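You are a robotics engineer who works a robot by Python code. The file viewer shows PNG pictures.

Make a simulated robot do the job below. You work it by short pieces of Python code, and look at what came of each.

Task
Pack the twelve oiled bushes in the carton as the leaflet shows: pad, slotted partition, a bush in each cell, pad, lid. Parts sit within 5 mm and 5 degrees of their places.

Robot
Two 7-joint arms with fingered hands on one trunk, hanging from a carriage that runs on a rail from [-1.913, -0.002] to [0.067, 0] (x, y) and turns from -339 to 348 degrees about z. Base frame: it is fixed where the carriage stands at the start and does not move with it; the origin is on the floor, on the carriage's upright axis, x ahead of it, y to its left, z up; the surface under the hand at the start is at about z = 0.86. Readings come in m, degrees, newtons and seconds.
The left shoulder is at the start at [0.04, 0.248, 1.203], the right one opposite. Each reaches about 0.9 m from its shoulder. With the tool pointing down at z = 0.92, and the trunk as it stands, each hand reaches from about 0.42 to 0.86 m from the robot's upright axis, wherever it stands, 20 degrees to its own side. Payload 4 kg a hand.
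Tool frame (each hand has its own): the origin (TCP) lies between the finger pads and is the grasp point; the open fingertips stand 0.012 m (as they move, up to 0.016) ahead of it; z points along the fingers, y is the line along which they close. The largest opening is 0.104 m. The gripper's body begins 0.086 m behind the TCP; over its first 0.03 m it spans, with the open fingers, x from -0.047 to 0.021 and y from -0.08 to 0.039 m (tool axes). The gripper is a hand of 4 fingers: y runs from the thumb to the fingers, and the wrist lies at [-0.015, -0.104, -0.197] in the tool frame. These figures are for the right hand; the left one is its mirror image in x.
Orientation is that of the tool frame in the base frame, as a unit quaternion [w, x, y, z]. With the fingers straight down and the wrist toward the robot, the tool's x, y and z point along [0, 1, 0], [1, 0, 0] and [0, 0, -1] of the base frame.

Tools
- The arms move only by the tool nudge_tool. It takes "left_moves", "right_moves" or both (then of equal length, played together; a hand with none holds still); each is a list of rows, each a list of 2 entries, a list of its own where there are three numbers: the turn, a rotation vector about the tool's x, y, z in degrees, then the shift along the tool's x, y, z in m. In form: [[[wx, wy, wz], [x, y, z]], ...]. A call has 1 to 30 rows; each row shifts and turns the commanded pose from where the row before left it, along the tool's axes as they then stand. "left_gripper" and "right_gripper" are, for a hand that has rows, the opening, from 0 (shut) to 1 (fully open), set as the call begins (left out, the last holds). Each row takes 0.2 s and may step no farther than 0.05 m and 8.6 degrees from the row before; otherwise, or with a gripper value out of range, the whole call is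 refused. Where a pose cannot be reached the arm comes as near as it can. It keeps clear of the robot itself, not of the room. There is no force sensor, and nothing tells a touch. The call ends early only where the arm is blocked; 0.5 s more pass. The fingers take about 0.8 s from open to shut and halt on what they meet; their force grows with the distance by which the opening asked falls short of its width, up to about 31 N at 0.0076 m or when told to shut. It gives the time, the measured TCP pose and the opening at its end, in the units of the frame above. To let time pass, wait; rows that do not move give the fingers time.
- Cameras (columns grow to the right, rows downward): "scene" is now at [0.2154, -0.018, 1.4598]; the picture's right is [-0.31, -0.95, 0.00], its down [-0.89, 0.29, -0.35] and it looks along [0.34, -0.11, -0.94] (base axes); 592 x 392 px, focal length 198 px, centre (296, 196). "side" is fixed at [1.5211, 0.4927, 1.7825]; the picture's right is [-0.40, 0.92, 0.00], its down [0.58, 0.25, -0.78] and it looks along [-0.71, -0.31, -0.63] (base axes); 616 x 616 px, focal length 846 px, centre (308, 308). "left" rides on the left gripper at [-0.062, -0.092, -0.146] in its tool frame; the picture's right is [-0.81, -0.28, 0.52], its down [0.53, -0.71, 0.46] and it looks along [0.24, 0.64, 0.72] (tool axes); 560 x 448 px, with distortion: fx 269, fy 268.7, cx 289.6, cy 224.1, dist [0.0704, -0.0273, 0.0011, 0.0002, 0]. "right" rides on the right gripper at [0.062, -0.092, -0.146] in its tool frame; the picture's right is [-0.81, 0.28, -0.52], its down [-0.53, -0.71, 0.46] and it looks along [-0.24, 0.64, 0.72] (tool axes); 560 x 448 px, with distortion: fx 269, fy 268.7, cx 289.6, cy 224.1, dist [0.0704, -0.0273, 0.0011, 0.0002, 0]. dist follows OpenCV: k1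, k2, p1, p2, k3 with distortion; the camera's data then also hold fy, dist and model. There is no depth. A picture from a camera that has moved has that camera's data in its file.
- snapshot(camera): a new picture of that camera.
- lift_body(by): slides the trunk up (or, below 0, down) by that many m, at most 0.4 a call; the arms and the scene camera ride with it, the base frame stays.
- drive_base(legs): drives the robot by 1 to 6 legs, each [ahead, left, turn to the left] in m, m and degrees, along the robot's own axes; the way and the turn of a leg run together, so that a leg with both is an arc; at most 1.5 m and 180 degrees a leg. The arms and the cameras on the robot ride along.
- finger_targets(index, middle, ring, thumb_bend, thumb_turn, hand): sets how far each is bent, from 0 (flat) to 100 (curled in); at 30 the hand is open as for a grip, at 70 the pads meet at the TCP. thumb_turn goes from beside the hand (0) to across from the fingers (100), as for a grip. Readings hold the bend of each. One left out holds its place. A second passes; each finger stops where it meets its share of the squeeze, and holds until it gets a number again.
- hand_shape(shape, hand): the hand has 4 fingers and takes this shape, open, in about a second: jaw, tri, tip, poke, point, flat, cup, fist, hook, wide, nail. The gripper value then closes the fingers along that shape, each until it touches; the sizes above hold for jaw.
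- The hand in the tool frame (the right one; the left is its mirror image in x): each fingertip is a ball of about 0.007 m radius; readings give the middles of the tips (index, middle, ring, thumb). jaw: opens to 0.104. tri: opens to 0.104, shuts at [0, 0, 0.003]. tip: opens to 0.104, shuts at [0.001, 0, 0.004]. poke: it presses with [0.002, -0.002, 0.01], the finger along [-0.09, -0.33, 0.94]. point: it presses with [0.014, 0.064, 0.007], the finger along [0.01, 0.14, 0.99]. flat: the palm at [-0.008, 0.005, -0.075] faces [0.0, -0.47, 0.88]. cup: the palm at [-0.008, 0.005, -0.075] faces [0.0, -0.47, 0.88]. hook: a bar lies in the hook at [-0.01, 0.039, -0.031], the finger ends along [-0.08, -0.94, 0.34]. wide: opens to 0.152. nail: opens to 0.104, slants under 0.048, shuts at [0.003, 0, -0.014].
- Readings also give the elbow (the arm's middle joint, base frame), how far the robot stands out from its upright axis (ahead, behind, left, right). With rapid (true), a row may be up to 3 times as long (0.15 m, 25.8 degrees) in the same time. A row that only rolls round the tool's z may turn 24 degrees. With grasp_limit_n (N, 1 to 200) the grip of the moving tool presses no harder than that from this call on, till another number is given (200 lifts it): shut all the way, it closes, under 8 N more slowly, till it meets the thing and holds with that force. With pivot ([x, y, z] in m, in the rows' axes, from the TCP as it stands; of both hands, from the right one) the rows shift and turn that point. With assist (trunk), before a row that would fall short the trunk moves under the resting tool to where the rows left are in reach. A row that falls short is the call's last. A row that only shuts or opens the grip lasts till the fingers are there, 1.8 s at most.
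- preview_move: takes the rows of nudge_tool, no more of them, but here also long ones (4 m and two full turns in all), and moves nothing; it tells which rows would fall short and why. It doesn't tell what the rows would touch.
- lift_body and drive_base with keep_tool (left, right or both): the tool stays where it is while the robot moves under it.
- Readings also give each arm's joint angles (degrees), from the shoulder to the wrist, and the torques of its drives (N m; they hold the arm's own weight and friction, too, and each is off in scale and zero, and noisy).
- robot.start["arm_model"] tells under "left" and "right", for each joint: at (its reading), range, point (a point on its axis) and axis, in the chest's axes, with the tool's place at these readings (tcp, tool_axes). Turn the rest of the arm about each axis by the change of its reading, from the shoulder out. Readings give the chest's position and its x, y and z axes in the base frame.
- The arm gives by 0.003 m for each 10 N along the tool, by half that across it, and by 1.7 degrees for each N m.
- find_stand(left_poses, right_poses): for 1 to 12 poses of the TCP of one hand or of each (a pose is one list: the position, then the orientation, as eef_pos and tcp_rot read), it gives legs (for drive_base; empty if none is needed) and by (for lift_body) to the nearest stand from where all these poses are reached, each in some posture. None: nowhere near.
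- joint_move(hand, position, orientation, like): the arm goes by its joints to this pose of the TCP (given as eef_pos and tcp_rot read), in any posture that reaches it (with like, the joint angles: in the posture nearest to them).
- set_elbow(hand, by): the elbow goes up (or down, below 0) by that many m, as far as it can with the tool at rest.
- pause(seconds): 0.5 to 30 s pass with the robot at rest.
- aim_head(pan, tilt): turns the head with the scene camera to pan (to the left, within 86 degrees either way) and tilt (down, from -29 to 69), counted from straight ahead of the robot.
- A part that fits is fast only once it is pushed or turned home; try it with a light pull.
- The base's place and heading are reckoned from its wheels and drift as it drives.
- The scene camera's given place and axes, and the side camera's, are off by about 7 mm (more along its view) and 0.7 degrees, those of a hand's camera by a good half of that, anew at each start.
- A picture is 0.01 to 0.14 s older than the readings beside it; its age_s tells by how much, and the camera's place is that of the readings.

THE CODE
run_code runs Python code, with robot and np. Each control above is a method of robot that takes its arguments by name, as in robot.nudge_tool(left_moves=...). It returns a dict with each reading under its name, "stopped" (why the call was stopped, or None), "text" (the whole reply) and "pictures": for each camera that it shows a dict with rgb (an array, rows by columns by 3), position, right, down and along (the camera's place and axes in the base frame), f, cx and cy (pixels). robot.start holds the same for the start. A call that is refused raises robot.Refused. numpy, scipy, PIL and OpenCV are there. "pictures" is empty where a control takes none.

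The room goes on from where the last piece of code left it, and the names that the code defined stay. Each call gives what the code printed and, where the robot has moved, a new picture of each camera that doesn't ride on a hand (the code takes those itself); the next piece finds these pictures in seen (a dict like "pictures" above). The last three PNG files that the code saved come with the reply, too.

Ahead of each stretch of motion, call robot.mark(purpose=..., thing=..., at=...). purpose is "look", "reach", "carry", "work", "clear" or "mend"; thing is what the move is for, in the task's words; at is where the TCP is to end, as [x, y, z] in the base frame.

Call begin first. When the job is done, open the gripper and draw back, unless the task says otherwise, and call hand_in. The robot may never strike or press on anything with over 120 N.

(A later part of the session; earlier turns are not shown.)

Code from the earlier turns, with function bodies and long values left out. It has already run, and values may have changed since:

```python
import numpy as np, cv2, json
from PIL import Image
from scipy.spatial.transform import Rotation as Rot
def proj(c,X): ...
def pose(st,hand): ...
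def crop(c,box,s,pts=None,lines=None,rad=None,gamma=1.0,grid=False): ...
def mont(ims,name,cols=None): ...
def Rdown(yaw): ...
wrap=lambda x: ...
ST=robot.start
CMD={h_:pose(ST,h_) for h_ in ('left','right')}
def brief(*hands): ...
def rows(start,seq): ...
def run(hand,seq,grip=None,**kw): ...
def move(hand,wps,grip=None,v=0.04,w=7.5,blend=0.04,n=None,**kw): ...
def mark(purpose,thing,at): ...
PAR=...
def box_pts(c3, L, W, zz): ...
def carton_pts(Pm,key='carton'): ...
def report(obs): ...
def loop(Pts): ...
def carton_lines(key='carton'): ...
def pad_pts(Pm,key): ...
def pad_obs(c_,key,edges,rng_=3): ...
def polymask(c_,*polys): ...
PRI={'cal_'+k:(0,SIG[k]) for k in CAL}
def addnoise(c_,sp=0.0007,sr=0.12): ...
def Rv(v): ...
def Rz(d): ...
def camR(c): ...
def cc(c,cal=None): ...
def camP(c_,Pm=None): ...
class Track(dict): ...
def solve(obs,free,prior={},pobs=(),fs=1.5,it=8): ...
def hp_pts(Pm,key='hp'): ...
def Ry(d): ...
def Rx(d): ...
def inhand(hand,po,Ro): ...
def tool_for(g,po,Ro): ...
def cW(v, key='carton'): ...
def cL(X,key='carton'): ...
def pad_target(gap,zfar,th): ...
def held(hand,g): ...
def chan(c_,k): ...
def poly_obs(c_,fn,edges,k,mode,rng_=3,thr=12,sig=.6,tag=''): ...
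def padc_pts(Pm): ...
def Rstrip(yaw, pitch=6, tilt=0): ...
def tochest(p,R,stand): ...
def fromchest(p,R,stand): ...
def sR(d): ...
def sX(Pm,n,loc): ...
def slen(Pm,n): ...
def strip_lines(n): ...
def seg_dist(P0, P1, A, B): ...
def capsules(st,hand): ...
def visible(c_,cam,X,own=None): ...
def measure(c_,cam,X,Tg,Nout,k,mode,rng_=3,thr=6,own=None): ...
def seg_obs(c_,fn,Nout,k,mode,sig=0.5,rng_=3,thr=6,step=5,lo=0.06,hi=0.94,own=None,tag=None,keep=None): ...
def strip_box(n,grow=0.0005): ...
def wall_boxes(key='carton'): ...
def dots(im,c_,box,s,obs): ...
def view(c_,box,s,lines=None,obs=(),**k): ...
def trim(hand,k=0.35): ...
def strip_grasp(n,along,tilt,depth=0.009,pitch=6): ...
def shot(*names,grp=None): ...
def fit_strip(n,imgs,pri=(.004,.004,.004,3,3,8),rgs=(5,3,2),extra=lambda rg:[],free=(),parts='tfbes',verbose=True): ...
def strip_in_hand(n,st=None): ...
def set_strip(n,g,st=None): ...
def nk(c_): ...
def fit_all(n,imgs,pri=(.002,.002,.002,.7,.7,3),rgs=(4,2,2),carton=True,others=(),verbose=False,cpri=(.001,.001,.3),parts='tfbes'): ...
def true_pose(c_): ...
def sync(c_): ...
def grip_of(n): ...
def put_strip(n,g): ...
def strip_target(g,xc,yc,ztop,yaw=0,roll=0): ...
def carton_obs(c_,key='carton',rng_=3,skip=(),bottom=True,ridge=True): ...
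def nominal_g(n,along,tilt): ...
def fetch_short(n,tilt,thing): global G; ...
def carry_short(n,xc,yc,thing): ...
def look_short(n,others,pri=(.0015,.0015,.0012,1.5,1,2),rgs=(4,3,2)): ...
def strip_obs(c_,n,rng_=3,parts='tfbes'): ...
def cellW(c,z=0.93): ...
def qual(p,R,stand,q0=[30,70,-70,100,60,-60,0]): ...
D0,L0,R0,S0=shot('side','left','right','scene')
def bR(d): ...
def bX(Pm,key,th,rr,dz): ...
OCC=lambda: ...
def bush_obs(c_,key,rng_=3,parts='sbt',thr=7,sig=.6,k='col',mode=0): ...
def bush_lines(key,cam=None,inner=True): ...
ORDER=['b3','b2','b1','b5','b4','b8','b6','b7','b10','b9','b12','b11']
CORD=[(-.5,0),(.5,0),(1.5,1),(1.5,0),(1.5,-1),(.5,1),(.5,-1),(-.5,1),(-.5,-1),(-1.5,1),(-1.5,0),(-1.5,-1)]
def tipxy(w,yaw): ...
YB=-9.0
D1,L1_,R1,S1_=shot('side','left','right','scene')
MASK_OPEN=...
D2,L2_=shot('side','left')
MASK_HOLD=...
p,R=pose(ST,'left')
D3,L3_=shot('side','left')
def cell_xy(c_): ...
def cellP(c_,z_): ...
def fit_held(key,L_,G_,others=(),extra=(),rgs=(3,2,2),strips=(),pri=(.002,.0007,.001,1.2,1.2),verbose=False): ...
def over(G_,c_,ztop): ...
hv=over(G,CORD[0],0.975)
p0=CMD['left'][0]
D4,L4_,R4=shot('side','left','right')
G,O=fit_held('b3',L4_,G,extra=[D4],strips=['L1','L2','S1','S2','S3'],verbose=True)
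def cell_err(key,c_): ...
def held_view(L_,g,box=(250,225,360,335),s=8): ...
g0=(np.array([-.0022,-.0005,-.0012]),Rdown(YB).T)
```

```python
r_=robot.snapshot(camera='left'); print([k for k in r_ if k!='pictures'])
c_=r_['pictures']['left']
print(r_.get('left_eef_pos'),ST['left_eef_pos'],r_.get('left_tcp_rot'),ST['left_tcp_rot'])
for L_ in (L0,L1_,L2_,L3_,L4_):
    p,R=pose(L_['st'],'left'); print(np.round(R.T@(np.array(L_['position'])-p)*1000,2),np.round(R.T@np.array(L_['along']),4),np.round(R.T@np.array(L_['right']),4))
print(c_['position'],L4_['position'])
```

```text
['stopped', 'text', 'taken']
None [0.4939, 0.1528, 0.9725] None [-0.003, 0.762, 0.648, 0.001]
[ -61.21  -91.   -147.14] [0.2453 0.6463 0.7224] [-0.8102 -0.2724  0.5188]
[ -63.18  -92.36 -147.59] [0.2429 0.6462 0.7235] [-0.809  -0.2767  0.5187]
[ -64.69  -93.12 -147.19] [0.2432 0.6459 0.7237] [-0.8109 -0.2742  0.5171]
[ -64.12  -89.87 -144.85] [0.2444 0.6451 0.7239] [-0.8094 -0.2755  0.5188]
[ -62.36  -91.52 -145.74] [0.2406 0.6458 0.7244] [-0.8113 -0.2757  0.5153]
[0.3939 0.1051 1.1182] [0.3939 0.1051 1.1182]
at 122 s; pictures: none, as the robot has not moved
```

```python
ims={id(v):v for k,v in list(globals().items()) if isinstance(v,dict) and v.get('name')=='left' and 'rgb' in v and 'st' in v and '_R' not in v}
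Ts=[];Qs=[]
for L_ in ims.values():
    p,R=pose(L_['st'],'left'); Ts.append(R.T@(np.array(L_['position'])-p)); Qs.append(Rot.from_matrix(R.T@camR(L_).T))
Ts=np.array(Ts); print(len(Ts),np.median(Ts,0),Ts.mean(0),Ts.std(0))
MOUNT={'left':(np.array([-.062,-.092,-.146])*.5+.5*Ts.mean(0),Rot.concatenate(Qs).mean().as_matrix())}
Mx=np.diag([-1,1,1.]); Qr=Mx@MOUNT['left'][1]@Mx
MOUNT['right']=(Mx@MOUNT['left'][0],Qr); print(MOUNT)
p,R=pose(R4['st'],'right'); print(R.T@camR(R4).T)
def read_pose(c_):
    t,Q=MOUNT[c_['name']]; R=camR(c_).T@Q.T; return np.array(c_['position'])-R@t,R
def true_pose(c_,Pm=None):
    p,R=read_pose(c_); c0=cc(c_); c1=camP(c_,Pm); Q=camR(c1).T@camR(c0)
    return c1['position']+Q@(p-c0['position']),Q@R
def held_view(L_,g,box=(250,225,360,335),s=8):
    p,R=read_pose(L_); PAR['tmp']=np.r_[p+R@g[0],np.degrees(Rot.from_matrix(R@g[1]).as_rotvec()[:2])]
    th=np.linspace(0,2*np.pi,37)[:-1]; cam=cc(L_); im=crop(cam,box,s)
    for dz in (0.,1.):
        for uv in proj(cam,bX(PAR,'tmp',th,0,dz)): cv2.circle(im,(int(((uv[0]-box[0]+.5)*s-.5)*16),int(((uv[1]-box[1]+.5)*s-.5)*16)),28,(0,255,255),-1,cv2.LINE_AA,4)
    return im
def fit_held(key,L_,G_,others=(),extra=(),rgs=(3,2,2),strips=(),pri=(.002,.0007,.001,.7,.7),verbose=False,use=True):
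    p,R=read_pose(L_); PAR[key]=np.r_[p+R@G_[0],np.degrees(Rot.from_matrix(R@G_[1]).as_rotvec()[:2])]
    pr=dict(PRI); g0=G_[0].copy(); t0=PAR[key][3:].copy()
    def hp_(Pm):
        p1,R1=true_pose(L_,Pm)
        return np.r_[(R1.T@(Pm[key][:3]-p1)-g0)/np.array(pri[:3]),(Pm[key][3:]-t0)/np.array(pri[3:])]
    pr['hp_']=hp_; free=[key,nk(L_)]
    for rg in rgs:
        O=bush_obs(L_,key,rg,thr=6) if use else []
        for m in others: O+=bush_obs(L_,m,rg,thr=6)
        for c_ in extra: O+=bush_obs(c_,key,2,parts='sb',thr=6,sig=.6)
        O+=carton_obs(L_,rng_=rg)
        for m in strips: O+=strip_obs(L_,m,min(rg,2),'tf')
        sd=solve(O,free,pr)
    p,R=true_pose(L_); d=PAR[key]; g=(R.T@(d[:3]-p),R.T@bR(d))
    print(key,'top',np.round(d[:3],4),'tilt',np.round(d[3:],2),'in hand mm',np.round(g[0]*1000,1),'axis',np.round(np.degrees(g[1][:2,2]),2),'cam',np.round(PAR[nk(L_)]*1000,1))
    if verbose: report(O)
    return g,O
G0=(np.array([0,-.0005,-.0015]),Rdown(YB).T)
G,O=fit_held('b3',L2_,G0,others=['b1','b2'])
g3,O=fit_held('b3',L3_,G0,others=['b1','b2'])
g4,O=fit_held('b3',L4_,G,strips=['L1','L2','S1','S2','S3'],pri=(.0005,.0005,.0005,.5,.5)); cell_err('b3',CORD[0])
mont([held_view(L_,G,s=6) for L_ in (L2_,L3_,L4_)],'a.png')
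```

```text
2 [-0.0624 -0.0917 -0.1467] [-0.0624 -0.0917 -0.1467] [0.0016 0.0005 0.0001]
{'left': (array([-0.0622, -0.0919, -0.1464]), array([[-0.8101,  0.5328,  0.2447],
       [-0.274 , -0.713 ,  0.6455],
       [ 0.5184,  0.4558,  0.7235]])), 'right': (array([ 0.0622, -0.0919, -0.1464]), array([[-0.8101, -0.5328, -0.2447],
       [ 0.274 , -0.713 ,  0.6455],
       [-0.5184,  0.4558,  0.7235]]))}
[[-0.8085 -0.5351 -0.2448]
 [ 0.2759 -0.7122  0.6455]
 [-0.5198  0.4544  0.7235]]
b3 top [0.2663 0.2155 0.9146] tilt [ 0.65 -0.26] in hand mm [-0.4 -0.4 -0.8] axis [-0.61 -0.26] cam [ 0.4 -0.3 -0.9  0.3 -1.   0.6]
b3 top [0.2669 0.2155 0.9347] tilt [-0.52 -0.27] in hand mm [ 0.3 -0.5 -1.1] axis [ 0.61 -0.38] cam [-0.2  0.6  0.2 -0.  -1.9  1.4]
b3 top [0.4947 0.1528 0.973 ] tilt [ 0.34 -0.5 ] in hand mm [-0.1 -0.6 -0.5] axis [-0.28 -0.57] cam [ 1.   0.8  0.7  0.5 -1.1  0.2]
top off mm [-0.3 -0.4] bottom off [-0.3  0.1] z 0.973
at 122 s; pictures: a.png
```

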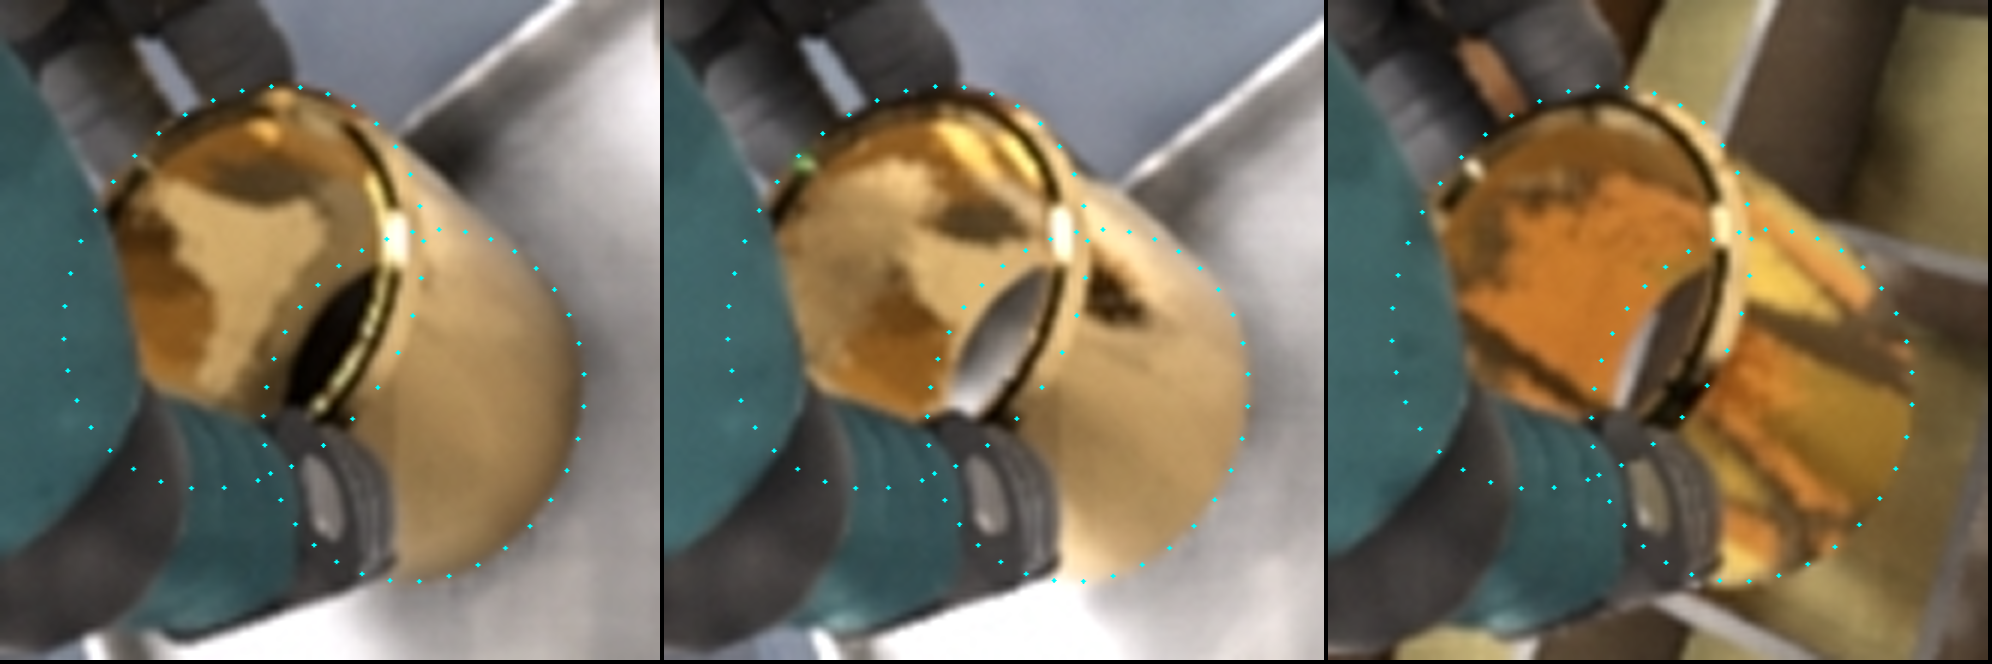

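```python
ims={id(v):v for k,v in list(globals().items()) if isinstance(v,dict) and v.get('name')=='left' and 'rgb' in v and 'st' in v and nk(v) in PAR}
Ts=[];Qs=[]
for L_ in ims.values():
    p,R=pose(L_['st'],'left'); Ts.append(R.T@(np.array(L_['position'])-p)); Qs.append(Rot.from_matrix(R.T@camR(L_).T))
Ts=np.array(Ts); print(len(Ts),np.median(Ts,0),Ts.mean(0),Ts.std(0))
MOUNT['left']=(np.array([-.062,-.092,-.146])*.5+.5*Ts.mean(0),Rot.concatenate(Qs).mean().as_matrix()); MOUNT['right']=(Mx@MOUNT['left'][0],Mx@MOUNT['left'][1]@Mx); print(MOUNT['left'])
G,O=fit_held('b3',L2_,G0,others=['b1','b2'])
g4,O=fit_held('b3',L4_,G,strips=['L1','L2','S1','S2','S3'],pri=(.0005,.0005,.0005,.5,.5)); cell_err('b3',CORD[0])
def seat(G_,c_,ztcp):
    R=Rdown(YB); mid=G_[0]+G_[1]@np.array([0,0,-0.03]); p=cellP(c_,0)-R@mid; p[2]=ztcp; return p,R
sync(L4_)
w1=seat(g4,CORD[0],0.966); w2=seat(g4,CORD[0],0.923)
move('left',[w1,w2],v=[0.008,0.014],blend=0.003)
brief('left')
D5,L5_=shot('side','left'); polymask(L5_,MASK_HOLD)
g5,O=fit_held('b3',L5_,g4,strips=['L1','L2','S1','S2','S3'],pri=(.0005,.0005,.0005,.5,.5),use=False); cell_err('b3',CORD[0]); print(true_pose(L5_)[0])
mont([view(L5_,(200,110,480,400),4,bush_lines('b3'),O)],'a.png'); mont([view(D5,(270,220,450,380),6,bush_lines('b3'),O)],'b.png')
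```

```text
40 [-0.0618 -0.0913 -0.1463] [-0.0618 -0.0914 -0.1462] [0.0013 0.0011 0.0009]
(array([-0.0619, -0.0917, -0.1461]), array([[-0.81  ,  0.5333,  0.2439],
       [-0.275 , -0.7128,  0.6452],
       [ 0.5179,  0.4555,  0.7241]]))
b3 top [0.2661 0.2155 0.9148] tilt [ 0.65 -0.34] in hand mm [-0.3 -0.4 -0.7] axis [-0.6  -0.29] cam [ 0.4 -0.3 -0.9  0.3 -1.   0.6]
b3 top [0.4946 0.1527 0.9733] tilt [ 0.39 -0.54] in hand mm [-0.1 -0.6 -0.5] axis [-0.31 -0.57] cam [ 1.   0.8  0.7  0.5 -1.1  0.2]
top off mm [-0.3 -0.5] bottom off [-0.3  0. ] z 0.9733
t 123.7 base [-0.1505, -0.0022, -29.0] chest [-0.1488, 0.0, 1.526] out [0.591, 0.094, 0.581, 0.318]
left [0.495  0.1542 0.9227] err mm [-0.5  1.6 -0.3] deg [-0.25 -0.06 -0.24] w 0.0366 q [34.4, 59.7, -81.5, 79.1, 9.9, -31.8, 92.3] el [0.2328, 0.3752, 1.3712]
   tips [[-0.0094, 0.0283, 0.0039], [0.0104, 0.028, 0.0034], [0.0248, -0.0049, -0.0663], [-0.0007, -0.0281, 0.0034]] [54.0, 54.0, 100.0, 55.0, 100.0]
b3 top [0.4955 0.1526 0.9241] tilt [ 0.04 -0.65] in hand mm [-0.1 -0.6 -0.5] axis [-0.37 -0.4 ] cam [ 1.9  0.4  1.3 -1.4 -2.8 -0.2]
top off mm [0.3 0.2] bottom off [0.6 0.6] z 0.9241
[0.4961 0.1526 0.9236]
at 124 s; pictures: scene, side, a.png, b.png
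```

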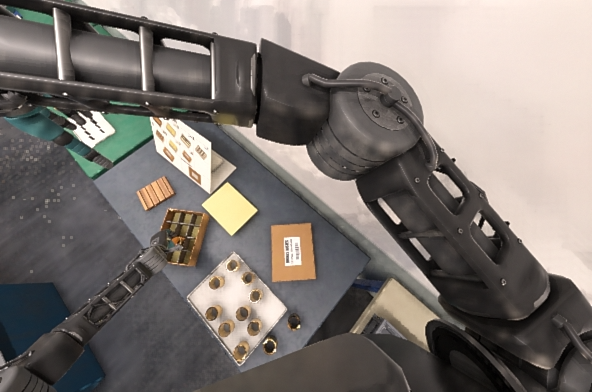

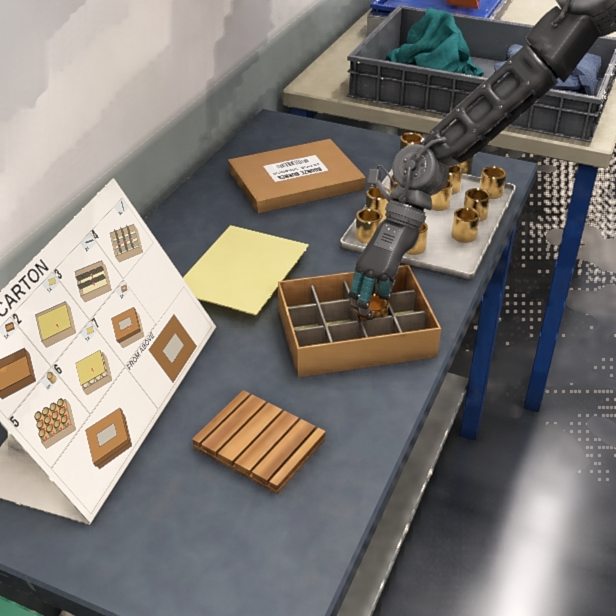

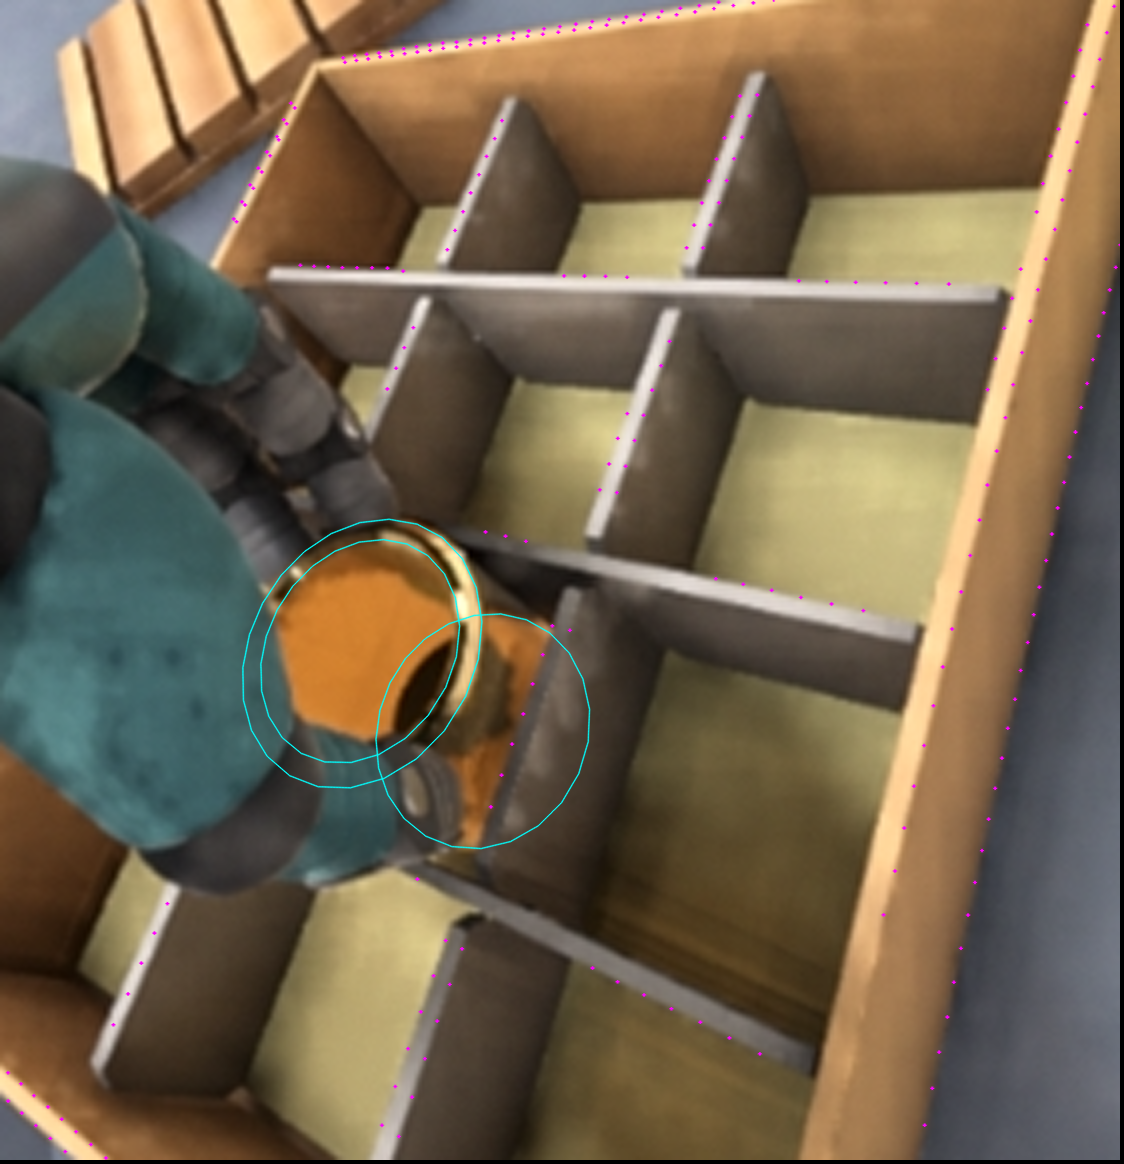

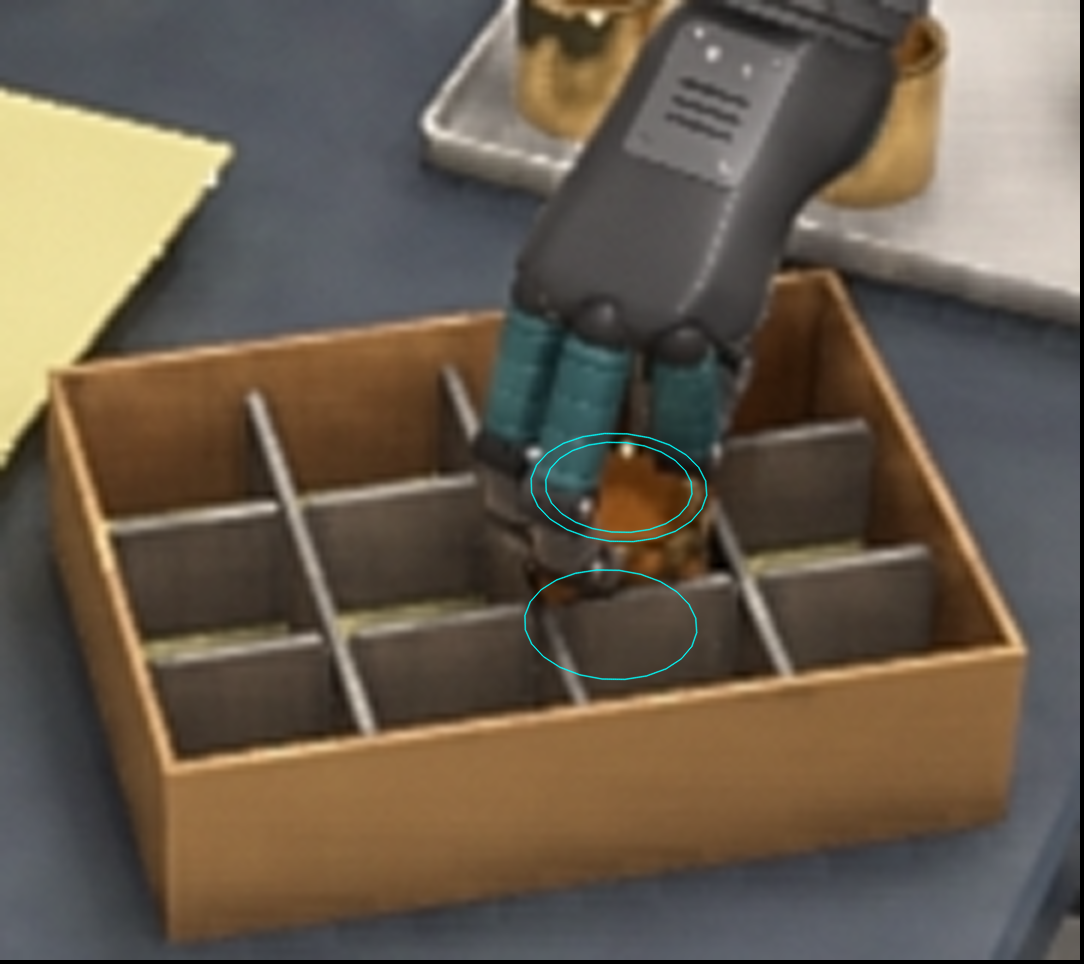

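```python
PLACED={}
def release(key,c_,grip=0.6):
    mark('clear','oiled bush',CMD['left'][0])
    run('left',[CMD['left']],grip=grip)
    PAR[key]=np.r_[cellP(c_,0.9178),0,0]; PLACED[key]=c_
def near_bushes(L_,skip=(),n=3):
    cam=camP(L_); out=[]
    for m in ORDER:
        if m in skip or m in PLACED: continue
        Y=camR(cam)@(PAR[m][:3]-cam['position']); uv=proj(cam,[PAR[m][:3]])[0]
        if Y[2]>0.05 and np.hypot(*Y[:2])<1.3*Y[2] and 20<uv[0]<540 and 20<uv[1]<430: out.append(m)
    return out
def look_pick(key,show_=True):
    L_=shot('left'); polymask(L_,MASK_OPEN); ks=[key]+near_bushes(L_,[key]); pr=dict(PRI)
    for m in ks: pr[m]=(PAR[m].copy(),np.array([.0015,.001,.0003,.01,.01]))
    for rg in (4,2,2):
        O=carton_obs(L_,rng_=min(rg,3))
        for m in ks: O+=bush_obs(L_,m,rg,k='rb',mode=1,thr=5)
        solve(O,ks+[nk(L_)],pr)
    p,R=true_pose(L_); g=(R.T@(PAR[key][:3]-p),R.T)
    print(key,np.round(PAR[key][:3],4),'in hand mm',np.round(g[0]*1000,1),'cam',np.round(PAR[nk(L_)]*1000,1),'seen',ks)
    return L_,g,view(L_,(230,190,420,380),4,bush_lines(key),O)
def reach(key,yaw=None,grip=0.6,zc=0.968):
    R=Rdown(YB if yaw is None else yaw); p0,R0_=CMD['left']; t=np.r_[PAR[key][:2],PAR[key][2]-0.002]
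    mark('reach','oiled bush',t)
    move('left',[(np.r_[p0[:2],zc],R0_),(np.r_[t[:2],zc],R),(t,R)],grip=grip,v=[0.025,0.045,0.016],blend=0.028)
sync(L5_)
release('b3',CORD[0])
La=shot('left')
reach('b2'); brief('left')
Lp,G,im=look_pick('b2')
D5=shot('side')
mont([view(La,(230,190,420,380),4,bush_lines('b3')),im],'a.png'); mont([view(D5,(270,220,450,380),6,bush_lines('b3'))],'b.png')
```

```text
t 128.1 base [-0.1505, -0.0022, -29.0] chest [-0.1489, -0.0003, 1.5237] out [0.592, 0.094, 0.597, 0.318]
left [0.242  0.1424 0.9135] err mm [-0.5  1.5  0.6] deg [0.17 0.15 0.24] w 0.0629 q [15.8, 64.0, -88.1, 110.7, -20.0, -60.7, 119.6] el [0.1832, 0.4163, 1.3613]
   tips [[-0.009, 0.0377, 0.0041], [0.0089, 0.0377, 0.004], [0.0249, -0.0076, -0.0567], [-0.0007, -0.0401, 0.0024]] [46.0, 46.0, 95.0, 46.0, 99.0]
b2 [0.243  0.1405 0.9149] in hand mm [ 0.2  0.7 -2.1] cam [ 0.3  0.1  0.2  0.2 -2.3  0.2] seen ['b2', 'b1']
at 128 s; pictures: scene, side, a.png, b.png
```

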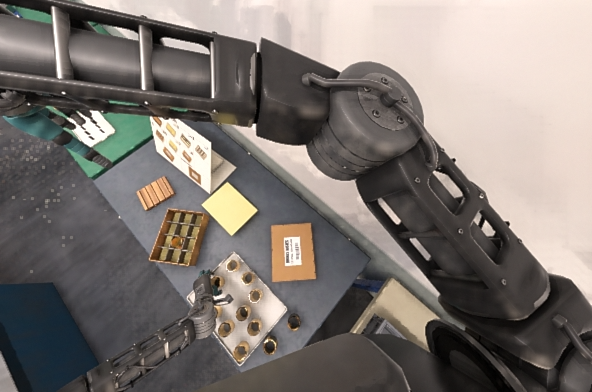

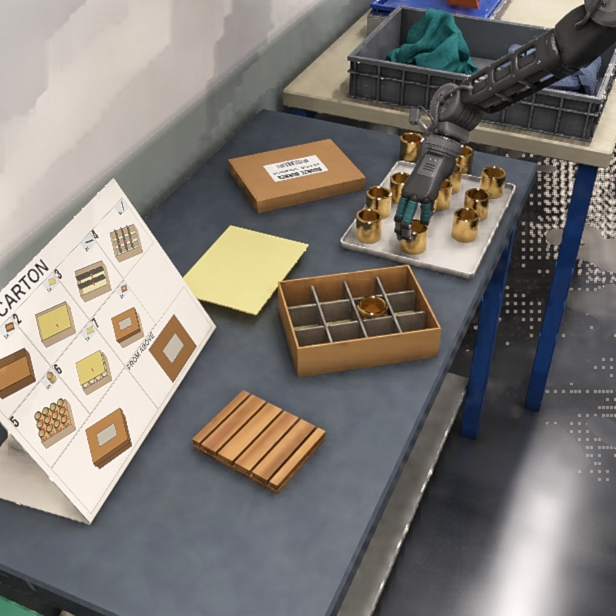

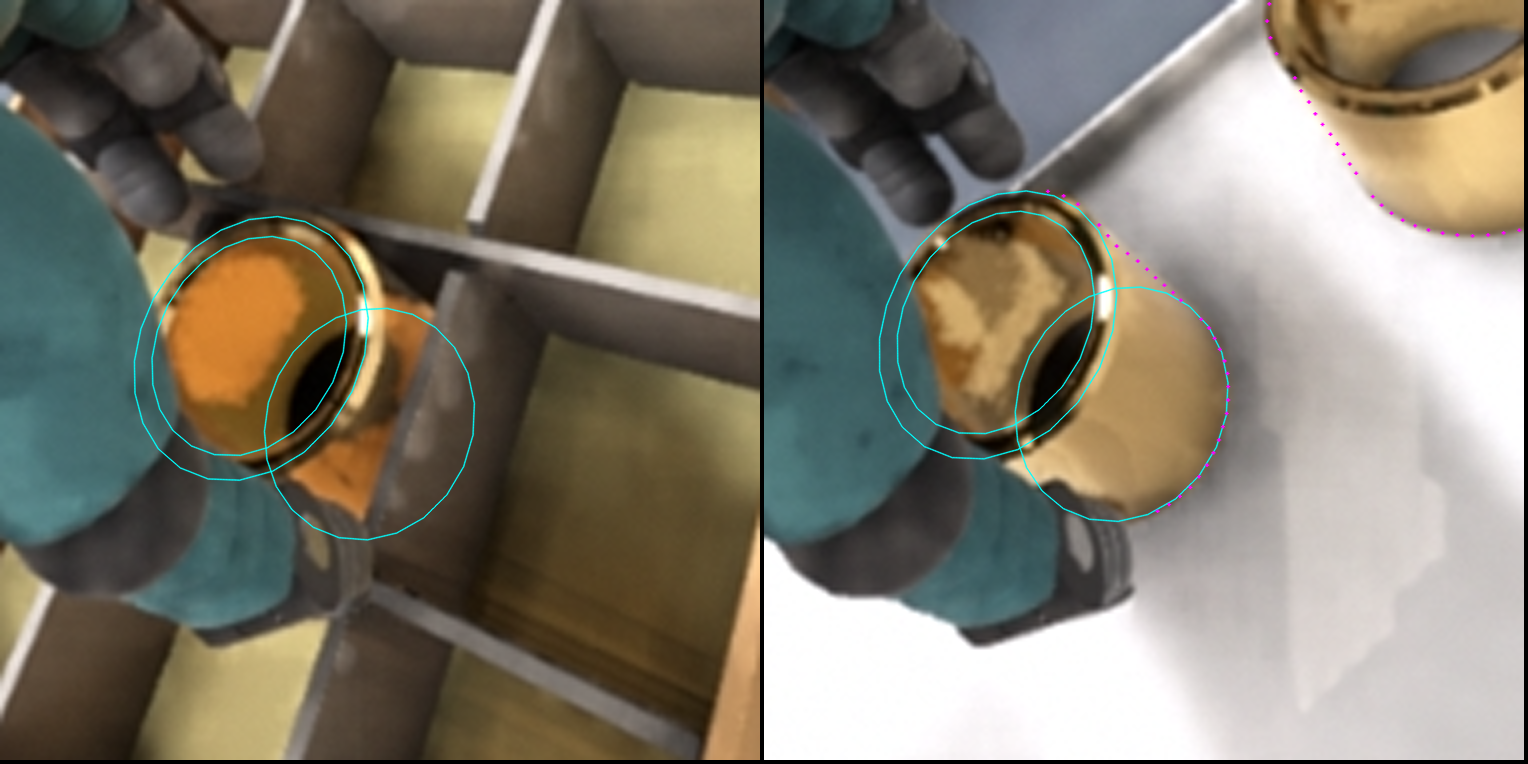

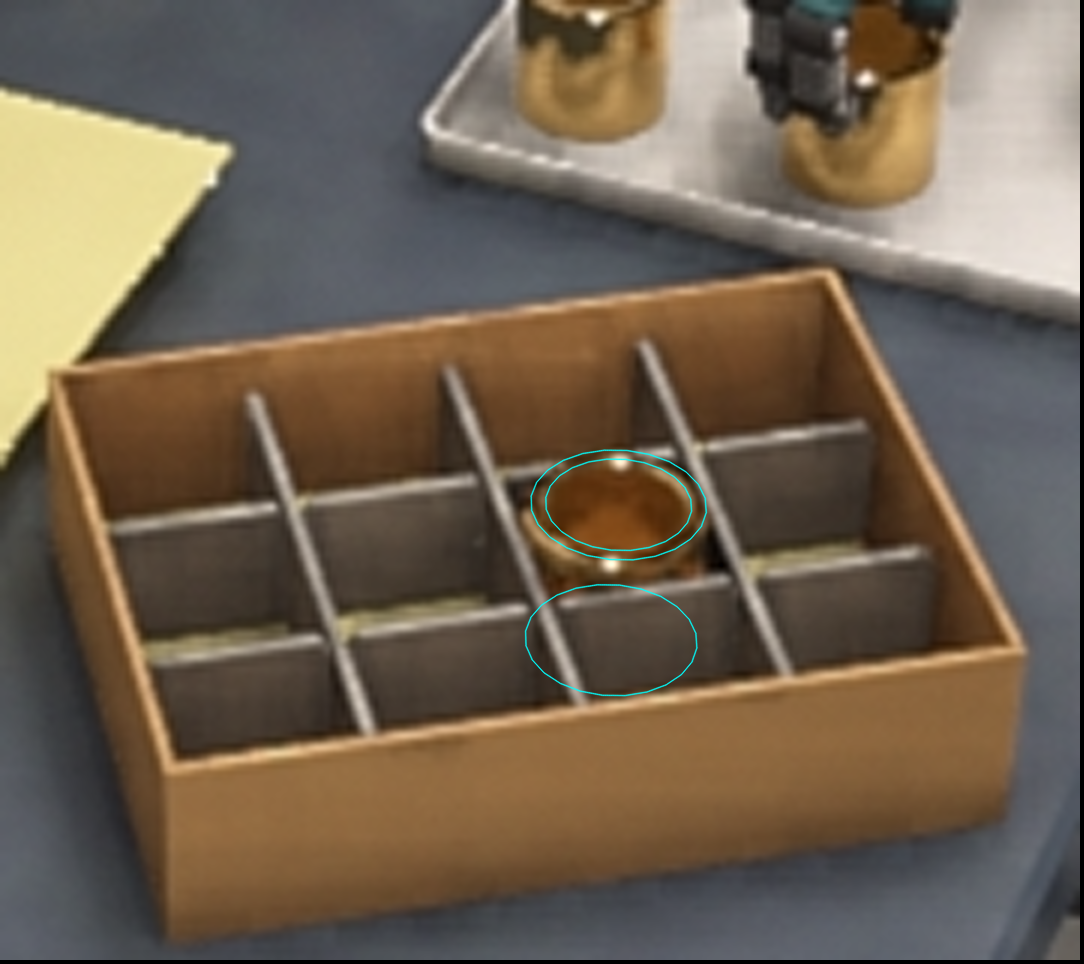

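```python
STRIPS=['L1','L2','S1','S2','S3']
def grasp(key,Lp,g):
    run('left',[CMD['left']],grip=0.0)
    w=ST['left_gripper_width']; L_=shot('left'); polymask(L_,MASK_HOLD)
    assert 0.033<w<0.043,w
    g2,O=fit_held(key,L_,(np.array([g[0][0]*.7,-.0005,g[0][2]+.0005]),g[1]),others=near_bushes(L_,[key]),pri=(.001,.0006,.0007,.5,.5))
    sync(L_); return L_,g2
def carry(key,g,c_,zh=0.977):
    hv=seat(g,c_,zh); p0,R0_=CMD['left']
    mark('carry','oiled bush',seat(g,c_,zrel(c_))[0])
    move('left',[(np.r_[p0[:2],1.0],R0_),(np.r_[hv[0][:2],1.0],hv[1]),hv],v=[0.025,0.042,0.015],blend=0.028)
    L_=shot('left'); polymask(L_,MASK_HOLD); R=Rdown(YB)
    g2,O=fit_held(key,L_,g,strips=STRIPS,pri=(.0005,.0005,.0005,.5,.5)); cell_err(key,c_); print('w',ST['left_gripper_width'],'q',ST['left_joint angles'],'chest',ST['chest position'])
    return L_,g2,O
def zrel(c_): return 0.923 if (abs(c_[0])<1 and c_[1]==0) else 0.9352
def lower(key,L_,g,c_):
    sync(L_); p0=CMD['left'][0]
    move('left',[seat(g,c_,p0[2]-0.005),seat(g,c_,zrel(c_))],v=[0.008,0.014],blend=0.003)
    L2=shot('left'); polymask(L2,MASK_HOLD)
    g5,O=fit_held(key,L2,g,strips=STRIPS,pri=(.0005,.0005,.0005,.5,.5),use=False); cell_err(key,c_); sync(L2); print('tcp',CMD['left'][0],'w',ST['left_gripper_width'])
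    return L2,O
Lg,G=grasp('b2',Lp,G)
Lh,G2,O=carry('b2',G,CORD[1],0.972)
mont([held_view(Lg,G,s=6),held_view(Lh,G,s=6)],'a.png'); mont([view(Lh,(200,110,480,400),4,bush_lines('b2'),O)],'b.png')
```

```text
b2 top [0.2426 0.1409 0.9145] tilt [-0.02 -0.2 ] in hand mm [ 1.2 -0.3 -1.9] axis [ 0.08 -0.39] cam [ 0.6  0.6 -0.6  0.6  0.5  0.4]
b2 top [0.5279 0.1065 0.9746] tilt [-0.92 -0.36] in hand mm [ 0.6 -0.4 -1.7] axis [ 0.66 -0.61] cam [ 0.3  0.8  0.1  0.2  0.1 -0.4]
top off mm [-0.3 -1.1] bottom off [ 0.5 -1.3] z 0.9746
w 0.0356 q [39.9, 58.2, -78.2, 81.3, 21.4, -38.1, 79.9] chest [-0.1492, -0.0004, 1.5239]
at 133 s; pictures: scene, side, a.png, b.png
```

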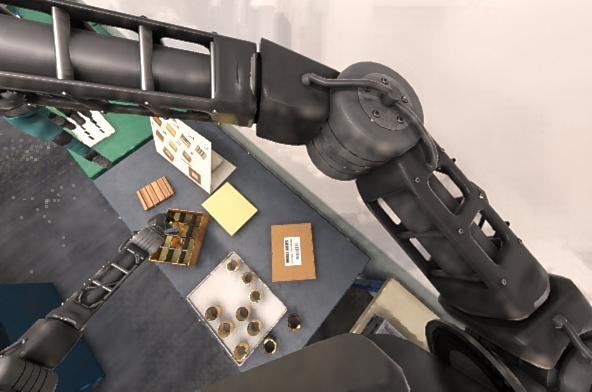

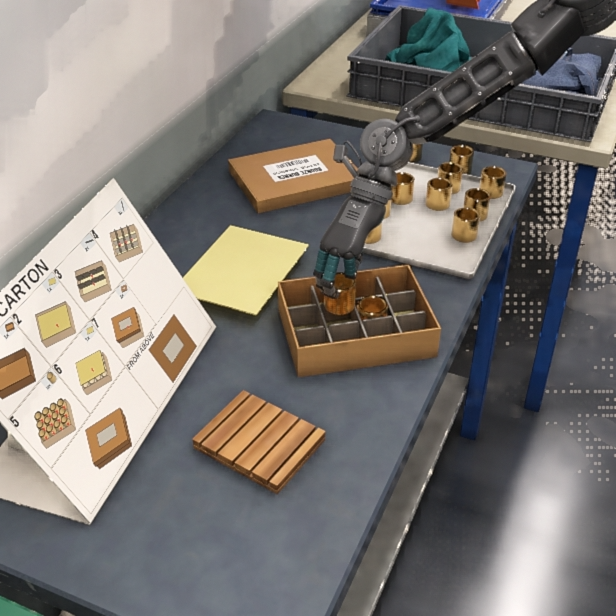

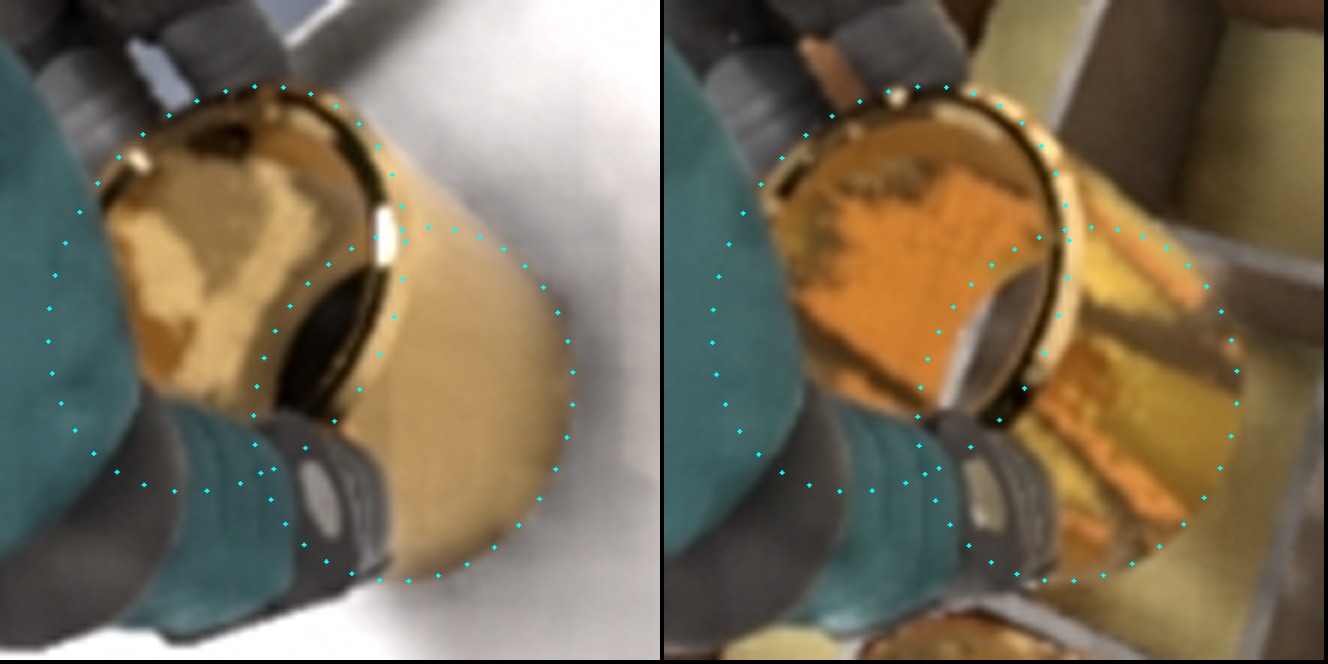

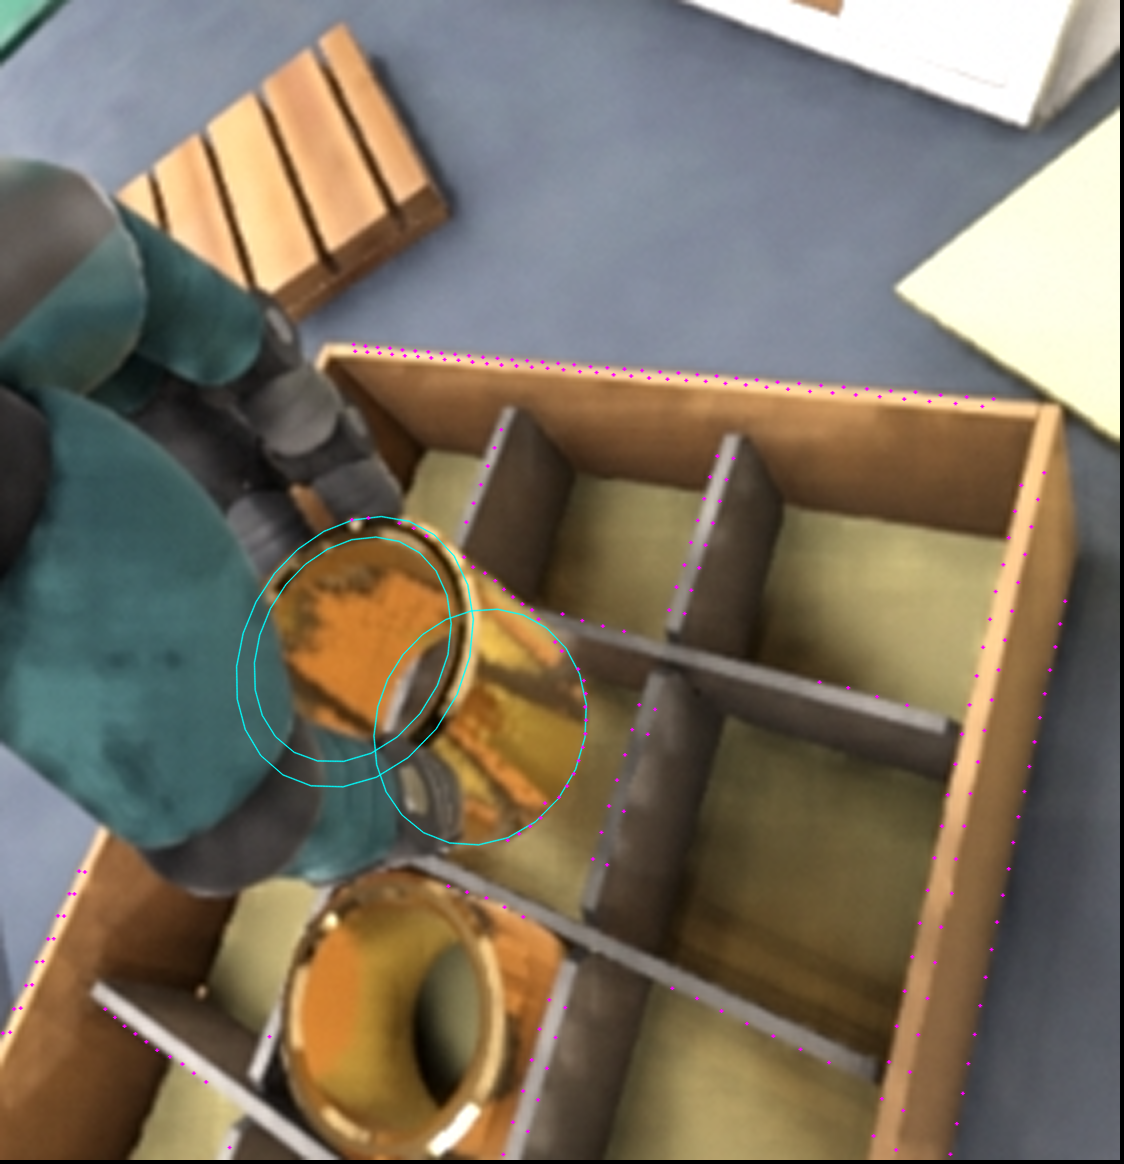

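```python
def finish(key,c_,Lh,g,nxt,yaw=None):
    L2,O=lower(key,Lh,g,c_); im0=view(L2,(230,190,420,380),4,bush_lines(key),O)
    d=PAR[key]; off=np.abs(cL(d[:3])[:2]-cell_xy(c_)).max()
    if off>0.0032 or abs(CMD['left'][0][2]-zrel(c_))>0.003 or ST['stopped']:
        mont([im0],'a.png'); raise RuntimeError('check before release')
    release(key,c_); La=shot('left'); im1=crop(La,(230,190,420,380),4)
    if nxt is None: mont([im0,im1],'a.png'); return None,None
    reach(nxt,yaw); print('q',ST['left_joint angles'],'el',ST['left_elbow'],'chest',ST['chest position'])
    Lp,G_,im2=look_pick(nxt); mont([im0,im1,im2],'a.png'); return Lp,G_
Lp,G=finish('b2',CORD[1],Lh,G2,'b1')
```

```text
b2 top [0.529  0.1065 0.9249] tilt [-0.75 -0.69] in hand mm [ 0.6 -0.4 -1.7] axis [ 0.66 -0.62] cam [-0.3  0.1  1.1 -0.   0.3 -0.9]
top off mm [ 0.3 -0.3] bottom off [ 1.2 -0.2] z 0.9249
tcp [0.5292 0.1058 0.9232] w 0.0356
q [17.9, 51.8, -84.1, 107.3, -14.0, -67.6, 111.0] el [0.1835, 0.3692, 1.3112] chest [-0.149, -0.0004, 1.5235]
b1 [0.243  0.0501 0.915 ] in hand mm [ 0.2 -0.1 -3.6] cam [ 0.3  0.5 -0.9  0.  -1.9 -0.1] seen ['b1', 'b4']
at 139 s; pictures: scene, side
```

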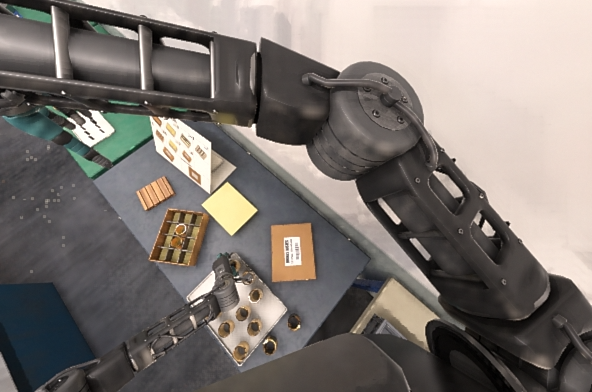

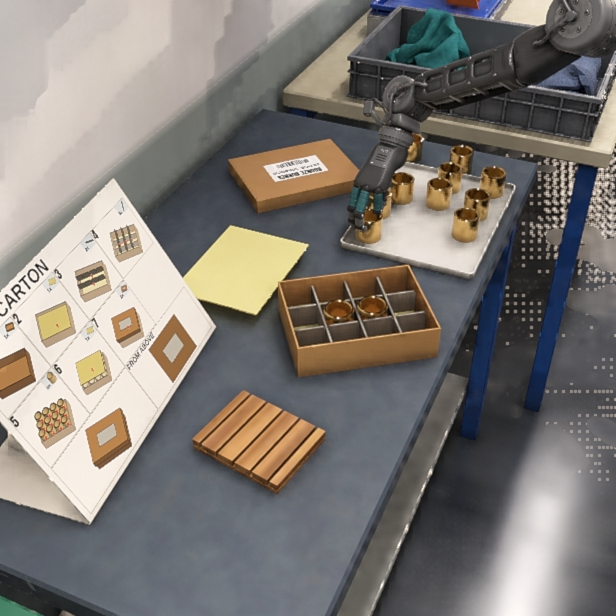

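```python
import os
print(os.getcwd(),[(f,os.path.getsize(f)) for f in os.listdir('.') if f.endswith('.png')][:10])
Image.open('a.png').save('b.png')
```

```text
/workdir/runs/start0 [('r.png', 824654), ('a.png', 1348060), ('c.png', 686954), ('l.png', 977990), ('b.png', 1008308)]
at 139 s; pictures: none, as the robot has not moved
```

```python
im=Image.open('a.png'); print(im.size); im.resize((im.size[0]*3//4,im.size[1]*3//4)).save('b.png')
_mont=mont
def mont(ims,name,cols=None):
    _mont(ims,name,cols); im=Image.open(name); m=max(im.size)
    if m>1700: im.resize((im.size[0]*1700//m,im.size[1]*1700//m),Image.LANCZOS).save(name)
```

```text
(2292, 764)
at 139 s; pictures: b.png
```

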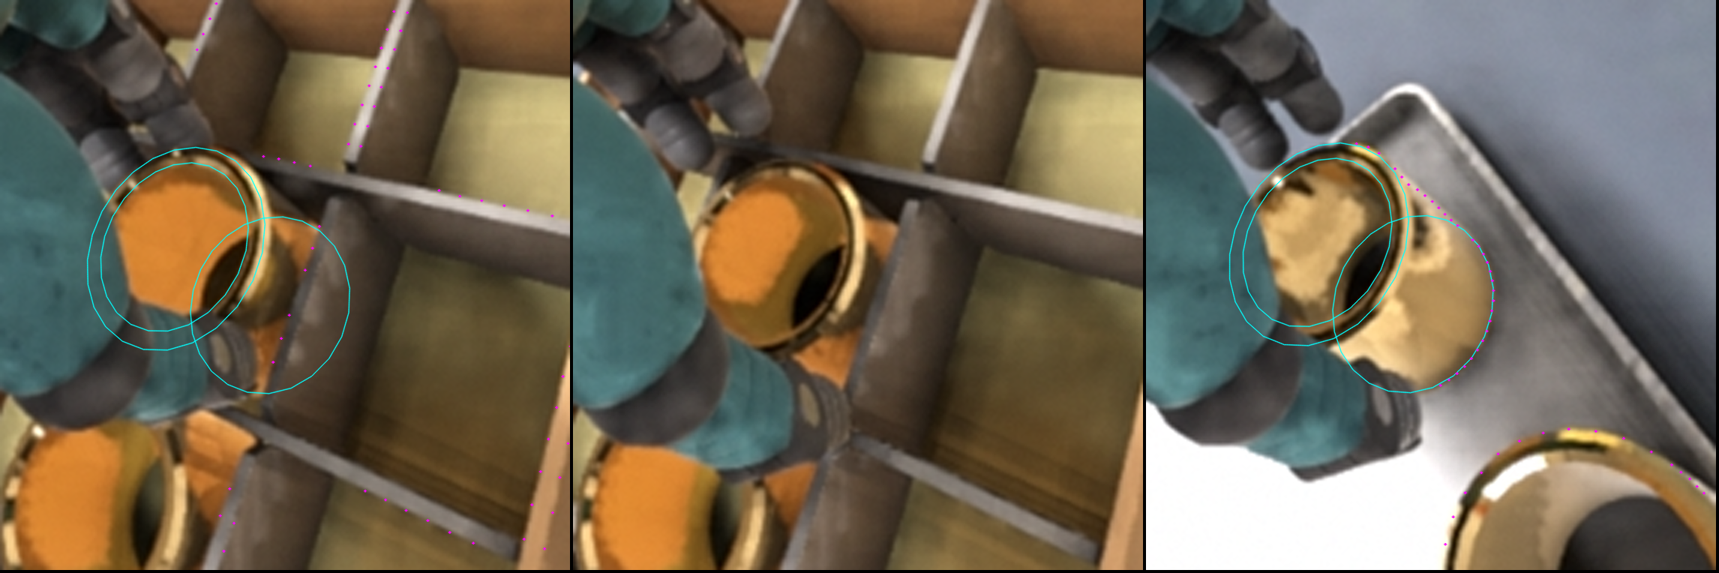

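```python
def take(key,Lp,g,c_):
    assert np.abs(g[0][:2]).max()<0.0035 and -0.005<g[0][2]<0.0003,g[0]
    Lg,g1=grasp(key,Lp,g); Lh,g2,O=carry(key,g1,c_)
    mont([held_view(Lg,g1,s=5),held_view(Lh,g1,s=5),view(Lh,(220,150,460,425),2,bush_lines(key),O)],'b.png'); return Lh,g2
Lh,G2=take('b1',Lp,G,CORD[2])
```

```text
b1 top [0.2426 0.051  0.9147] tilt [-0.45 -0.11] in hand mm [ 0.3 -0.6 -2.9] axis [ 0.49 -0.4 ] cam [ 0.6  0.7 -0.3  0.3 -0.  -0.4]
b1 top [0.6074 0.0931 0.9821] tilt [-1.16 -0.58] in hand mm [ 0.1 -1.  -2.7] axis [ 1.25 -0.44] cam [ 0.4  0.3  0.6  1.3 -1.  -0.5]
top off mm [-0.1 -2. ] bottom off [ 1.  -2.2] z 0.9821
w 0.0362 q [46.1, 48.4, -76.4, 61.2, 34.9, -32.8, 61.8] chest [-0.1491, -0.0004, 1.5236]
at 145 s; pictures: scene, side, b.png
```

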